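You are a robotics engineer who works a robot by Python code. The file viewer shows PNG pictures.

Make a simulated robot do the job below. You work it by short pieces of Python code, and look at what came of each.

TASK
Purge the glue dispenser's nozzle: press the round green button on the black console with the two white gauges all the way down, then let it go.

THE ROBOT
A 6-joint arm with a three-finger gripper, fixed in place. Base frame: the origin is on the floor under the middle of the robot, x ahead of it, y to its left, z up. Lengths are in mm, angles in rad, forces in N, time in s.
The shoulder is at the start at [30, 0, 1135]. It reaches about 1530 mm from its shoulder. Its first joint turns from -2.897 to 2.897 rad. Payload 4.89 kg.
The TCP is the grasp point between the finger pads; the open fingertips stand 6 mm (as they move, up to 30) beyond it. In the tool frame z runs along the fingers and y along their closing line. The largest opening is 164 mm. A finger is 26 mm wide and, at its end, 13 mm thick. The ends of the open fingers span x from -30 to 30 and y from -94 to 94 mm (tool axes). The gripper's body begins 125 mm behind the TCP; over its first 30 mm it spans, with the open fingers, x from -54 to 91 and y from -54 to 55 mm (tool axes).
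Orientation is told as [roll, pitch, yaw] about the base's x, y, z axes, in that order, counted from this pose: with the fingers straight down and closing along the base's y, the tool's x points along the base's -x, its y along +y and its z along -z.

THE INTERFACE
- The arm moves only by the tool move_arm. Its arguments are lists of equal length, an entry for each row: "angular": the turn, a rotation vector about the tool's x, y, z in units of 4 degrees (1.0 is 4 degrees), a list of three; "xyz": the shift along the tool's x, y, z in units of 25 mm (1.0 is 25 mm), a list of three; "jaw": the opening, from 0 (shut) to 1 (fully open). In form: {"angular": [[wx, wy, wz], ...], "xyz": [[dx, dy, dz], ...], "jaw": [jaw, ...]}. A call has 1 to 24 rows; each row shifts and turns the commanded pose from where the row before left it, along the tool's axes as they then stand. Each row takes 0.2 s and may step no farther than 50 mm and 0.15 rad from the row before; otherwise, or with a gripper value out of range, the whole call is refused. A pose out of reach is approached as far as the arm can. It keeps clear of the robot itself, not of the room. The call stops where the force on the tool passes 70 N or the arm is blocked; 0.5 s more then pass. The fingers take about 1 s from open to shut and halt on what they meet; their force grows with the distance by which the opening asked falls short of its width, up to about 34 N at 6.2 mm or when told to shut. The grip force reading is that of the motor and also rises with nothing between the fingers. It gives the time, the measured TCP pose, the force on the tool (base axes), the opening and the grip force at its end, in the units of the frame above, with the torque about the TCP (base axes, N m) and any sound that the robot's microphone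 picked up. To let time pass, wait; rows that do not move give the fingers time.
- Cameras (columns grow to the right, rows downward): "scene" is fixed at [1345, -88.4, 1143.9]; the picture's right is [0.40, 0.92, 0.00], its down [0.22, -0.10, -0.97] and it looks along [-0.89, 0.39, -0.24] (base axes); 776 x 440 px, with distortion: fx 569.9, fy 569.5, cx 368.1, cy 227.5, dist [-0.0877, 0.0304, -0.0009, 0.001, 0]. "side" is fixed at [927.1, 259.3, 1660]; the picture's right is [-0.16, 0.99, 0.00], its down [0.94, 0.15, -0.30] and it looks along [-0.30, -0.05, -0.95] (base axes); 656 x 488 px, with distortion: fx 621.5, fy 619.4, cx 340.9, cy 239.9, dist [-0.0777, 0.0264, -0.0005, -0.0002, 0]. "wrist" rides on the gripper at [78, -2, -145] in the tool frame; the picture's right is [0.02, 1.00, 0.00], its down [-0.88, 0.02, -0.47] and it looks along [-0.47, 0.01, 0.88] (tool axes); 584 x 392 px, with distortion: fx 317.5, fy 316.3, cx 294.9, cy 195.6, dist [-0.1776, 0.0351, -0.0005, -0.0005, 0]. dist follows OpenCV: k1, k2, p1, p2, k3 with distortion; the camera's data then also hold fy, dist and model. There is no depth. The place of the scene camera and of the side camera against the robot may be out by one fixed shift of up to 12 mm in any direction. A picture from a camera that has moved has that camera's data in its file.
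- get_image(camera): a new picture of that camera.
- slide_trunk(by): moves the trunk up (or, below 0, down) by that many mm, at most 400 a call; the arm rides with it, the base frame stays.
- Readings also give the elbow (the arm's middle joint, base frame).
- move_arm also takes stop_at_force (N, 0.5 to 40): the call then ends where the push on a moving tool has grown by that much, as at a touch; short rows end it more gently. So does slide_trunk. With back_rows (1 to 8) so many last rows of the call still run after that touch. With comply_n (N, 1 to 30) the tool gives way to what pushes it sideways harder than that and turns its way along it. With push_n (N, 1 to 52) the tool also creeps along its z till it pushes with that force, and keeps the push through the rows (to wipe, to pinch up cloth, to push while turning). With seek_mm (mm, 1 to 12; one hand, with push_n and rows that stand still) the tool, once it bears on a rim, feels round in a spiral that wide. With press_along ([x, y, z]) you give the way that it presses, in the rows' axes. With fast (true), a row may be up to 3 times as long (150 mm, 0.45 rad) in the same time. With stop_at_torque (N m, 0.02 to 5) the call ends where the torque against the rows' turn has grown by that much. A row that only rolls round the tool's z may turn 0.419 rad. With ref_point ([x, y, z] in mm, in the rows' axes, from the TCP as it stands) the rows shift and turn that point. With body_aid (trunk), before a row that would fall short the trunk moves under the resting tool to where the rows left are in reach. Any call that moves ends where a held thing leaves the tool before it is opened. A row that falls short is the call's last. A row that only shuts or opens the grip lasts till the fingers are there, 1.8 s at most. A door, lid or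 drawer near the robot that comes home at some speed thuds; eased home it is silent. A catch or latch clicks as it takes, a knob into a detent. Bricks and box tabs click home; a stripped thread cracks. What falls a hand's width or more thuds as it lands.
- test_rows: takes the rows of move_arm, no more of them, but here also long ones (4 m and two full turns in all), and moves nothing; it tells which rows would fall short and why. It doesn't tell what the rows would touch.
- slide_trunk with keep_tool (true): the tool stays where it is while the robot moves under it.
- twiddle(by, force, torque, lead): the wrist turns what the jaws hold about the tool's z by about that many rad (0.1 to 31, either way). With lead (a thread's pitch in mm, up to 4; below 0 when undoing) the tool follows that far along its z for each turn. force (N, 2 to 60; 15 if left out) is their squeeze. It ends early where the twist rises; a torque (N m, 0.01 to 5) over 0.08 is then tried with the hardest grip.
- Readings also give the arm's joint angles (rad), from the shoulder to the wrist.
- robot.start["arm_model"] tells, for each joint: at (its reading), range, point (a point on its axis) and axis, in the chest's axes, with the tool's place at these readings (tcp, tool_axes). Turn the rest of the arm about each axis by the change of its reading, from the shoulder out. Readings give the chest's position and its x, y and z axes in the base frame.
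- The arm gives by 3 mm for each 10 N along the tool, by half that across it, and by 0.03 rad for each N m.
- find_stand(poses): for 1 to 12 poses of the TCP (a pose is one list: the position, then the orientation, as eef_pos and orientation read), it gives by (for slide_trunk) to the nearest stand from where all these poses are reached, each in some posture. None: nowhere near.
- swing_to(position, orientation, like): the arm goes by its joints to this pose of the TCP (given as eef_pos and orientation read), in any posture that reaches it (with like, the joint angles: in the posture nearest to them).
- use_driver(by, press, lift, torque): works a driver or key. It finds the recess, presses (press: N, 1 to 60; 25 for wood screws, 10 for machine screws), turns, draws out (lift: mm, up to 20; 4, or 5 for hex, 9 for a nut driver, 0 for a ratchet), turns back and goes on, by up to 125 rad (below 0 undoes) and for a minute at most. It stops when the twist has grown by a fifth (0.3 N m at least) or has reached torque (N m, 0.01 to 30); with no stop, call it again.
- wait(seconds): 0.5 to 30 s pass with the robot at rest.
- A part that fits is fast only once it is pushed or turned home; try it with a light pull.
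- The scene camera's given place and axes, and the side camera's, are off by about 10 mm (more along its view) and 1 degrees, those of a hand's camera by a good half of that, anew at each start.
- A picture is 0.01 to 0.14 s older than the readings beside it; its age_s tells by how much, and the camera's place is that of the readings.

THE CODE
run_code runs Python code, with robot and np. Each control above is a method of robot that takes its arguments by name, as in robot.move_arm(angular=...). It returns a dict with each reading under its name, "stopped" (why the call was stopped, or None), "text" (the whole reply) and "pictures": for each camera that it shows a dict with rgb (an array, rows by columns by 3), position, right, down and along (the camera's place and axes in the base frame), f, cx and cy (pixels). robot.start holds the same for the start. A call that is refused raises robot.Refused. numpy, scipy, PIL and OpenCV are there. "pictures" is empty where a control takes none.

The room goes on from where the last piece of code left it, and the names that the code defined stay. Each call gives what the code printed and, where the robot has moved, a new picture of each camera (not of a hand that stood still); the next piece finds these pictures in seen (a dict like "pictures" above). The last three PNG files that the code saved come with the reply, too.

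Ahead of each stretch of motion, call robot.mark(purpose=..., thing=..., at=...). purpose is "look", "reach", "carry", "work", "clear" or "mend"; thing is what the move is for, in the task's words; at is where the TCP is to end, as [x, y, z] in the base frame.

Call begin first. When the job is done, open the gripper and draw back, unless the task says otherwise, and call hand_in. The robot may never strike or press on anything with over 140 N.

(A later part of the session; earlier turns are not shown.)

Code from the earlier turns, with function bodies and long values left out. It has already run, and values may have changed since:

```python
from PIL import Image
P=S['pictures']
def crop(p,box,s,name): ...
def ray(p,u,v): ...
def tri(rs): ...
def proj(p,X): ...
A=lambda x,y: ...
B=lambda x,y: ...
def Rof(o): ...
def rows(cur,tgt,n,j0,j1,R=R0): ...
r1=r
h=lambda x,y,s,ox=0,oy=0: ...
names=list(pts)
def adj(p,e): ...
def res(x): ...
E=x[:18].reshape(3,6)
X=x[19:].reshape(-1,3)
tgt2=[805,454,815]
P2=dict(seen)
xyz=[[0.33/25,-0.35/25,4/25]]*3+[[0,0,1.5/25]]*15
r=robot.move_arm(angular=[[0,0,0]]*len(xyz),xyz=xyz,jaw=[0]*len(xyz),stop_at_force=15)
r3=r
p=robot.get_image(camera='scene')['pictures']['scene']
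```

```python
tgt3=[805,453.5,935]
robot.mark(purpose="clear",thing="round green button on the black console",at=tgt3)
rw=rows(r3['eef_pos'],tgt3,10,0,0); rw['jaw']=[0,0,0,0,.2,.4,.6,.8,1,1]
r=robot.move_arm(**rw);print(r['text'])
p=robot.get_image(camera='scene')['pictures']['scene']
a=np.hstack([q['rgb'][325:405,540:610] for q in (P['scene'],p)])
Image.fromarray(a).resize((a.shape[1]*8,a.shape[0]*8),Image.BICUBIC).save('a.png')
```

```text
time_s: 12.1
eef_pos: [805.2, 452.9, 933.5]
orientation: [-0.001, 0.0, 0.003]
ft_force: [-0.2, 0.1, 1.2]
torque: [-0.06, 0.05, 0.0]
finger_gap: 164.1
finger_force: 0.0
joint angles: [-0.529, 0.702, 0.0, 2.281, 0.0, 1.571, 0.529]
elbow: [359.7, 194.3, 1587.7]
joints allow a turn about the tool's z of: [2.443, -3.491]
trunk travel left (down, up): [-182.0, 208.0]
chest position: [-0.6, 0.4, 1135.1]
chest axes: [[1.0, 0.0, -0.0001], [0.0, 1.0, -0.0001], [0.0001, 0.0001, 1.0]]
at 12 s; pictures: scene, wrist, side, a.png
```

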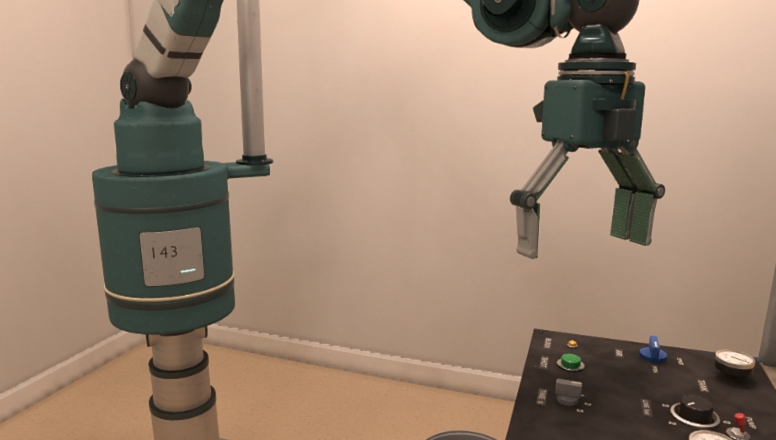

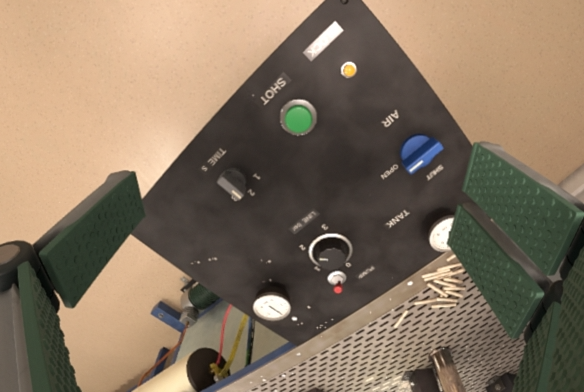

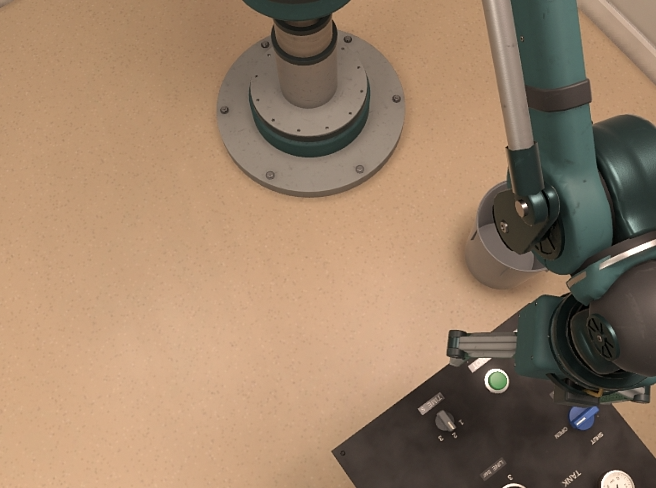

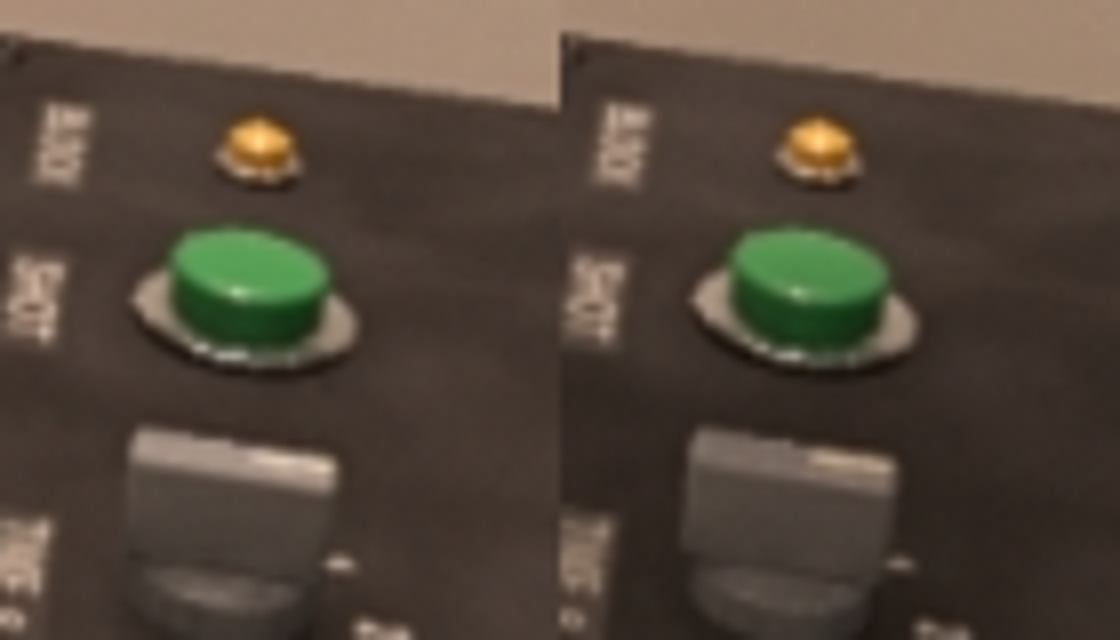

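Request:
hand_in()

```text
Handed in.
```

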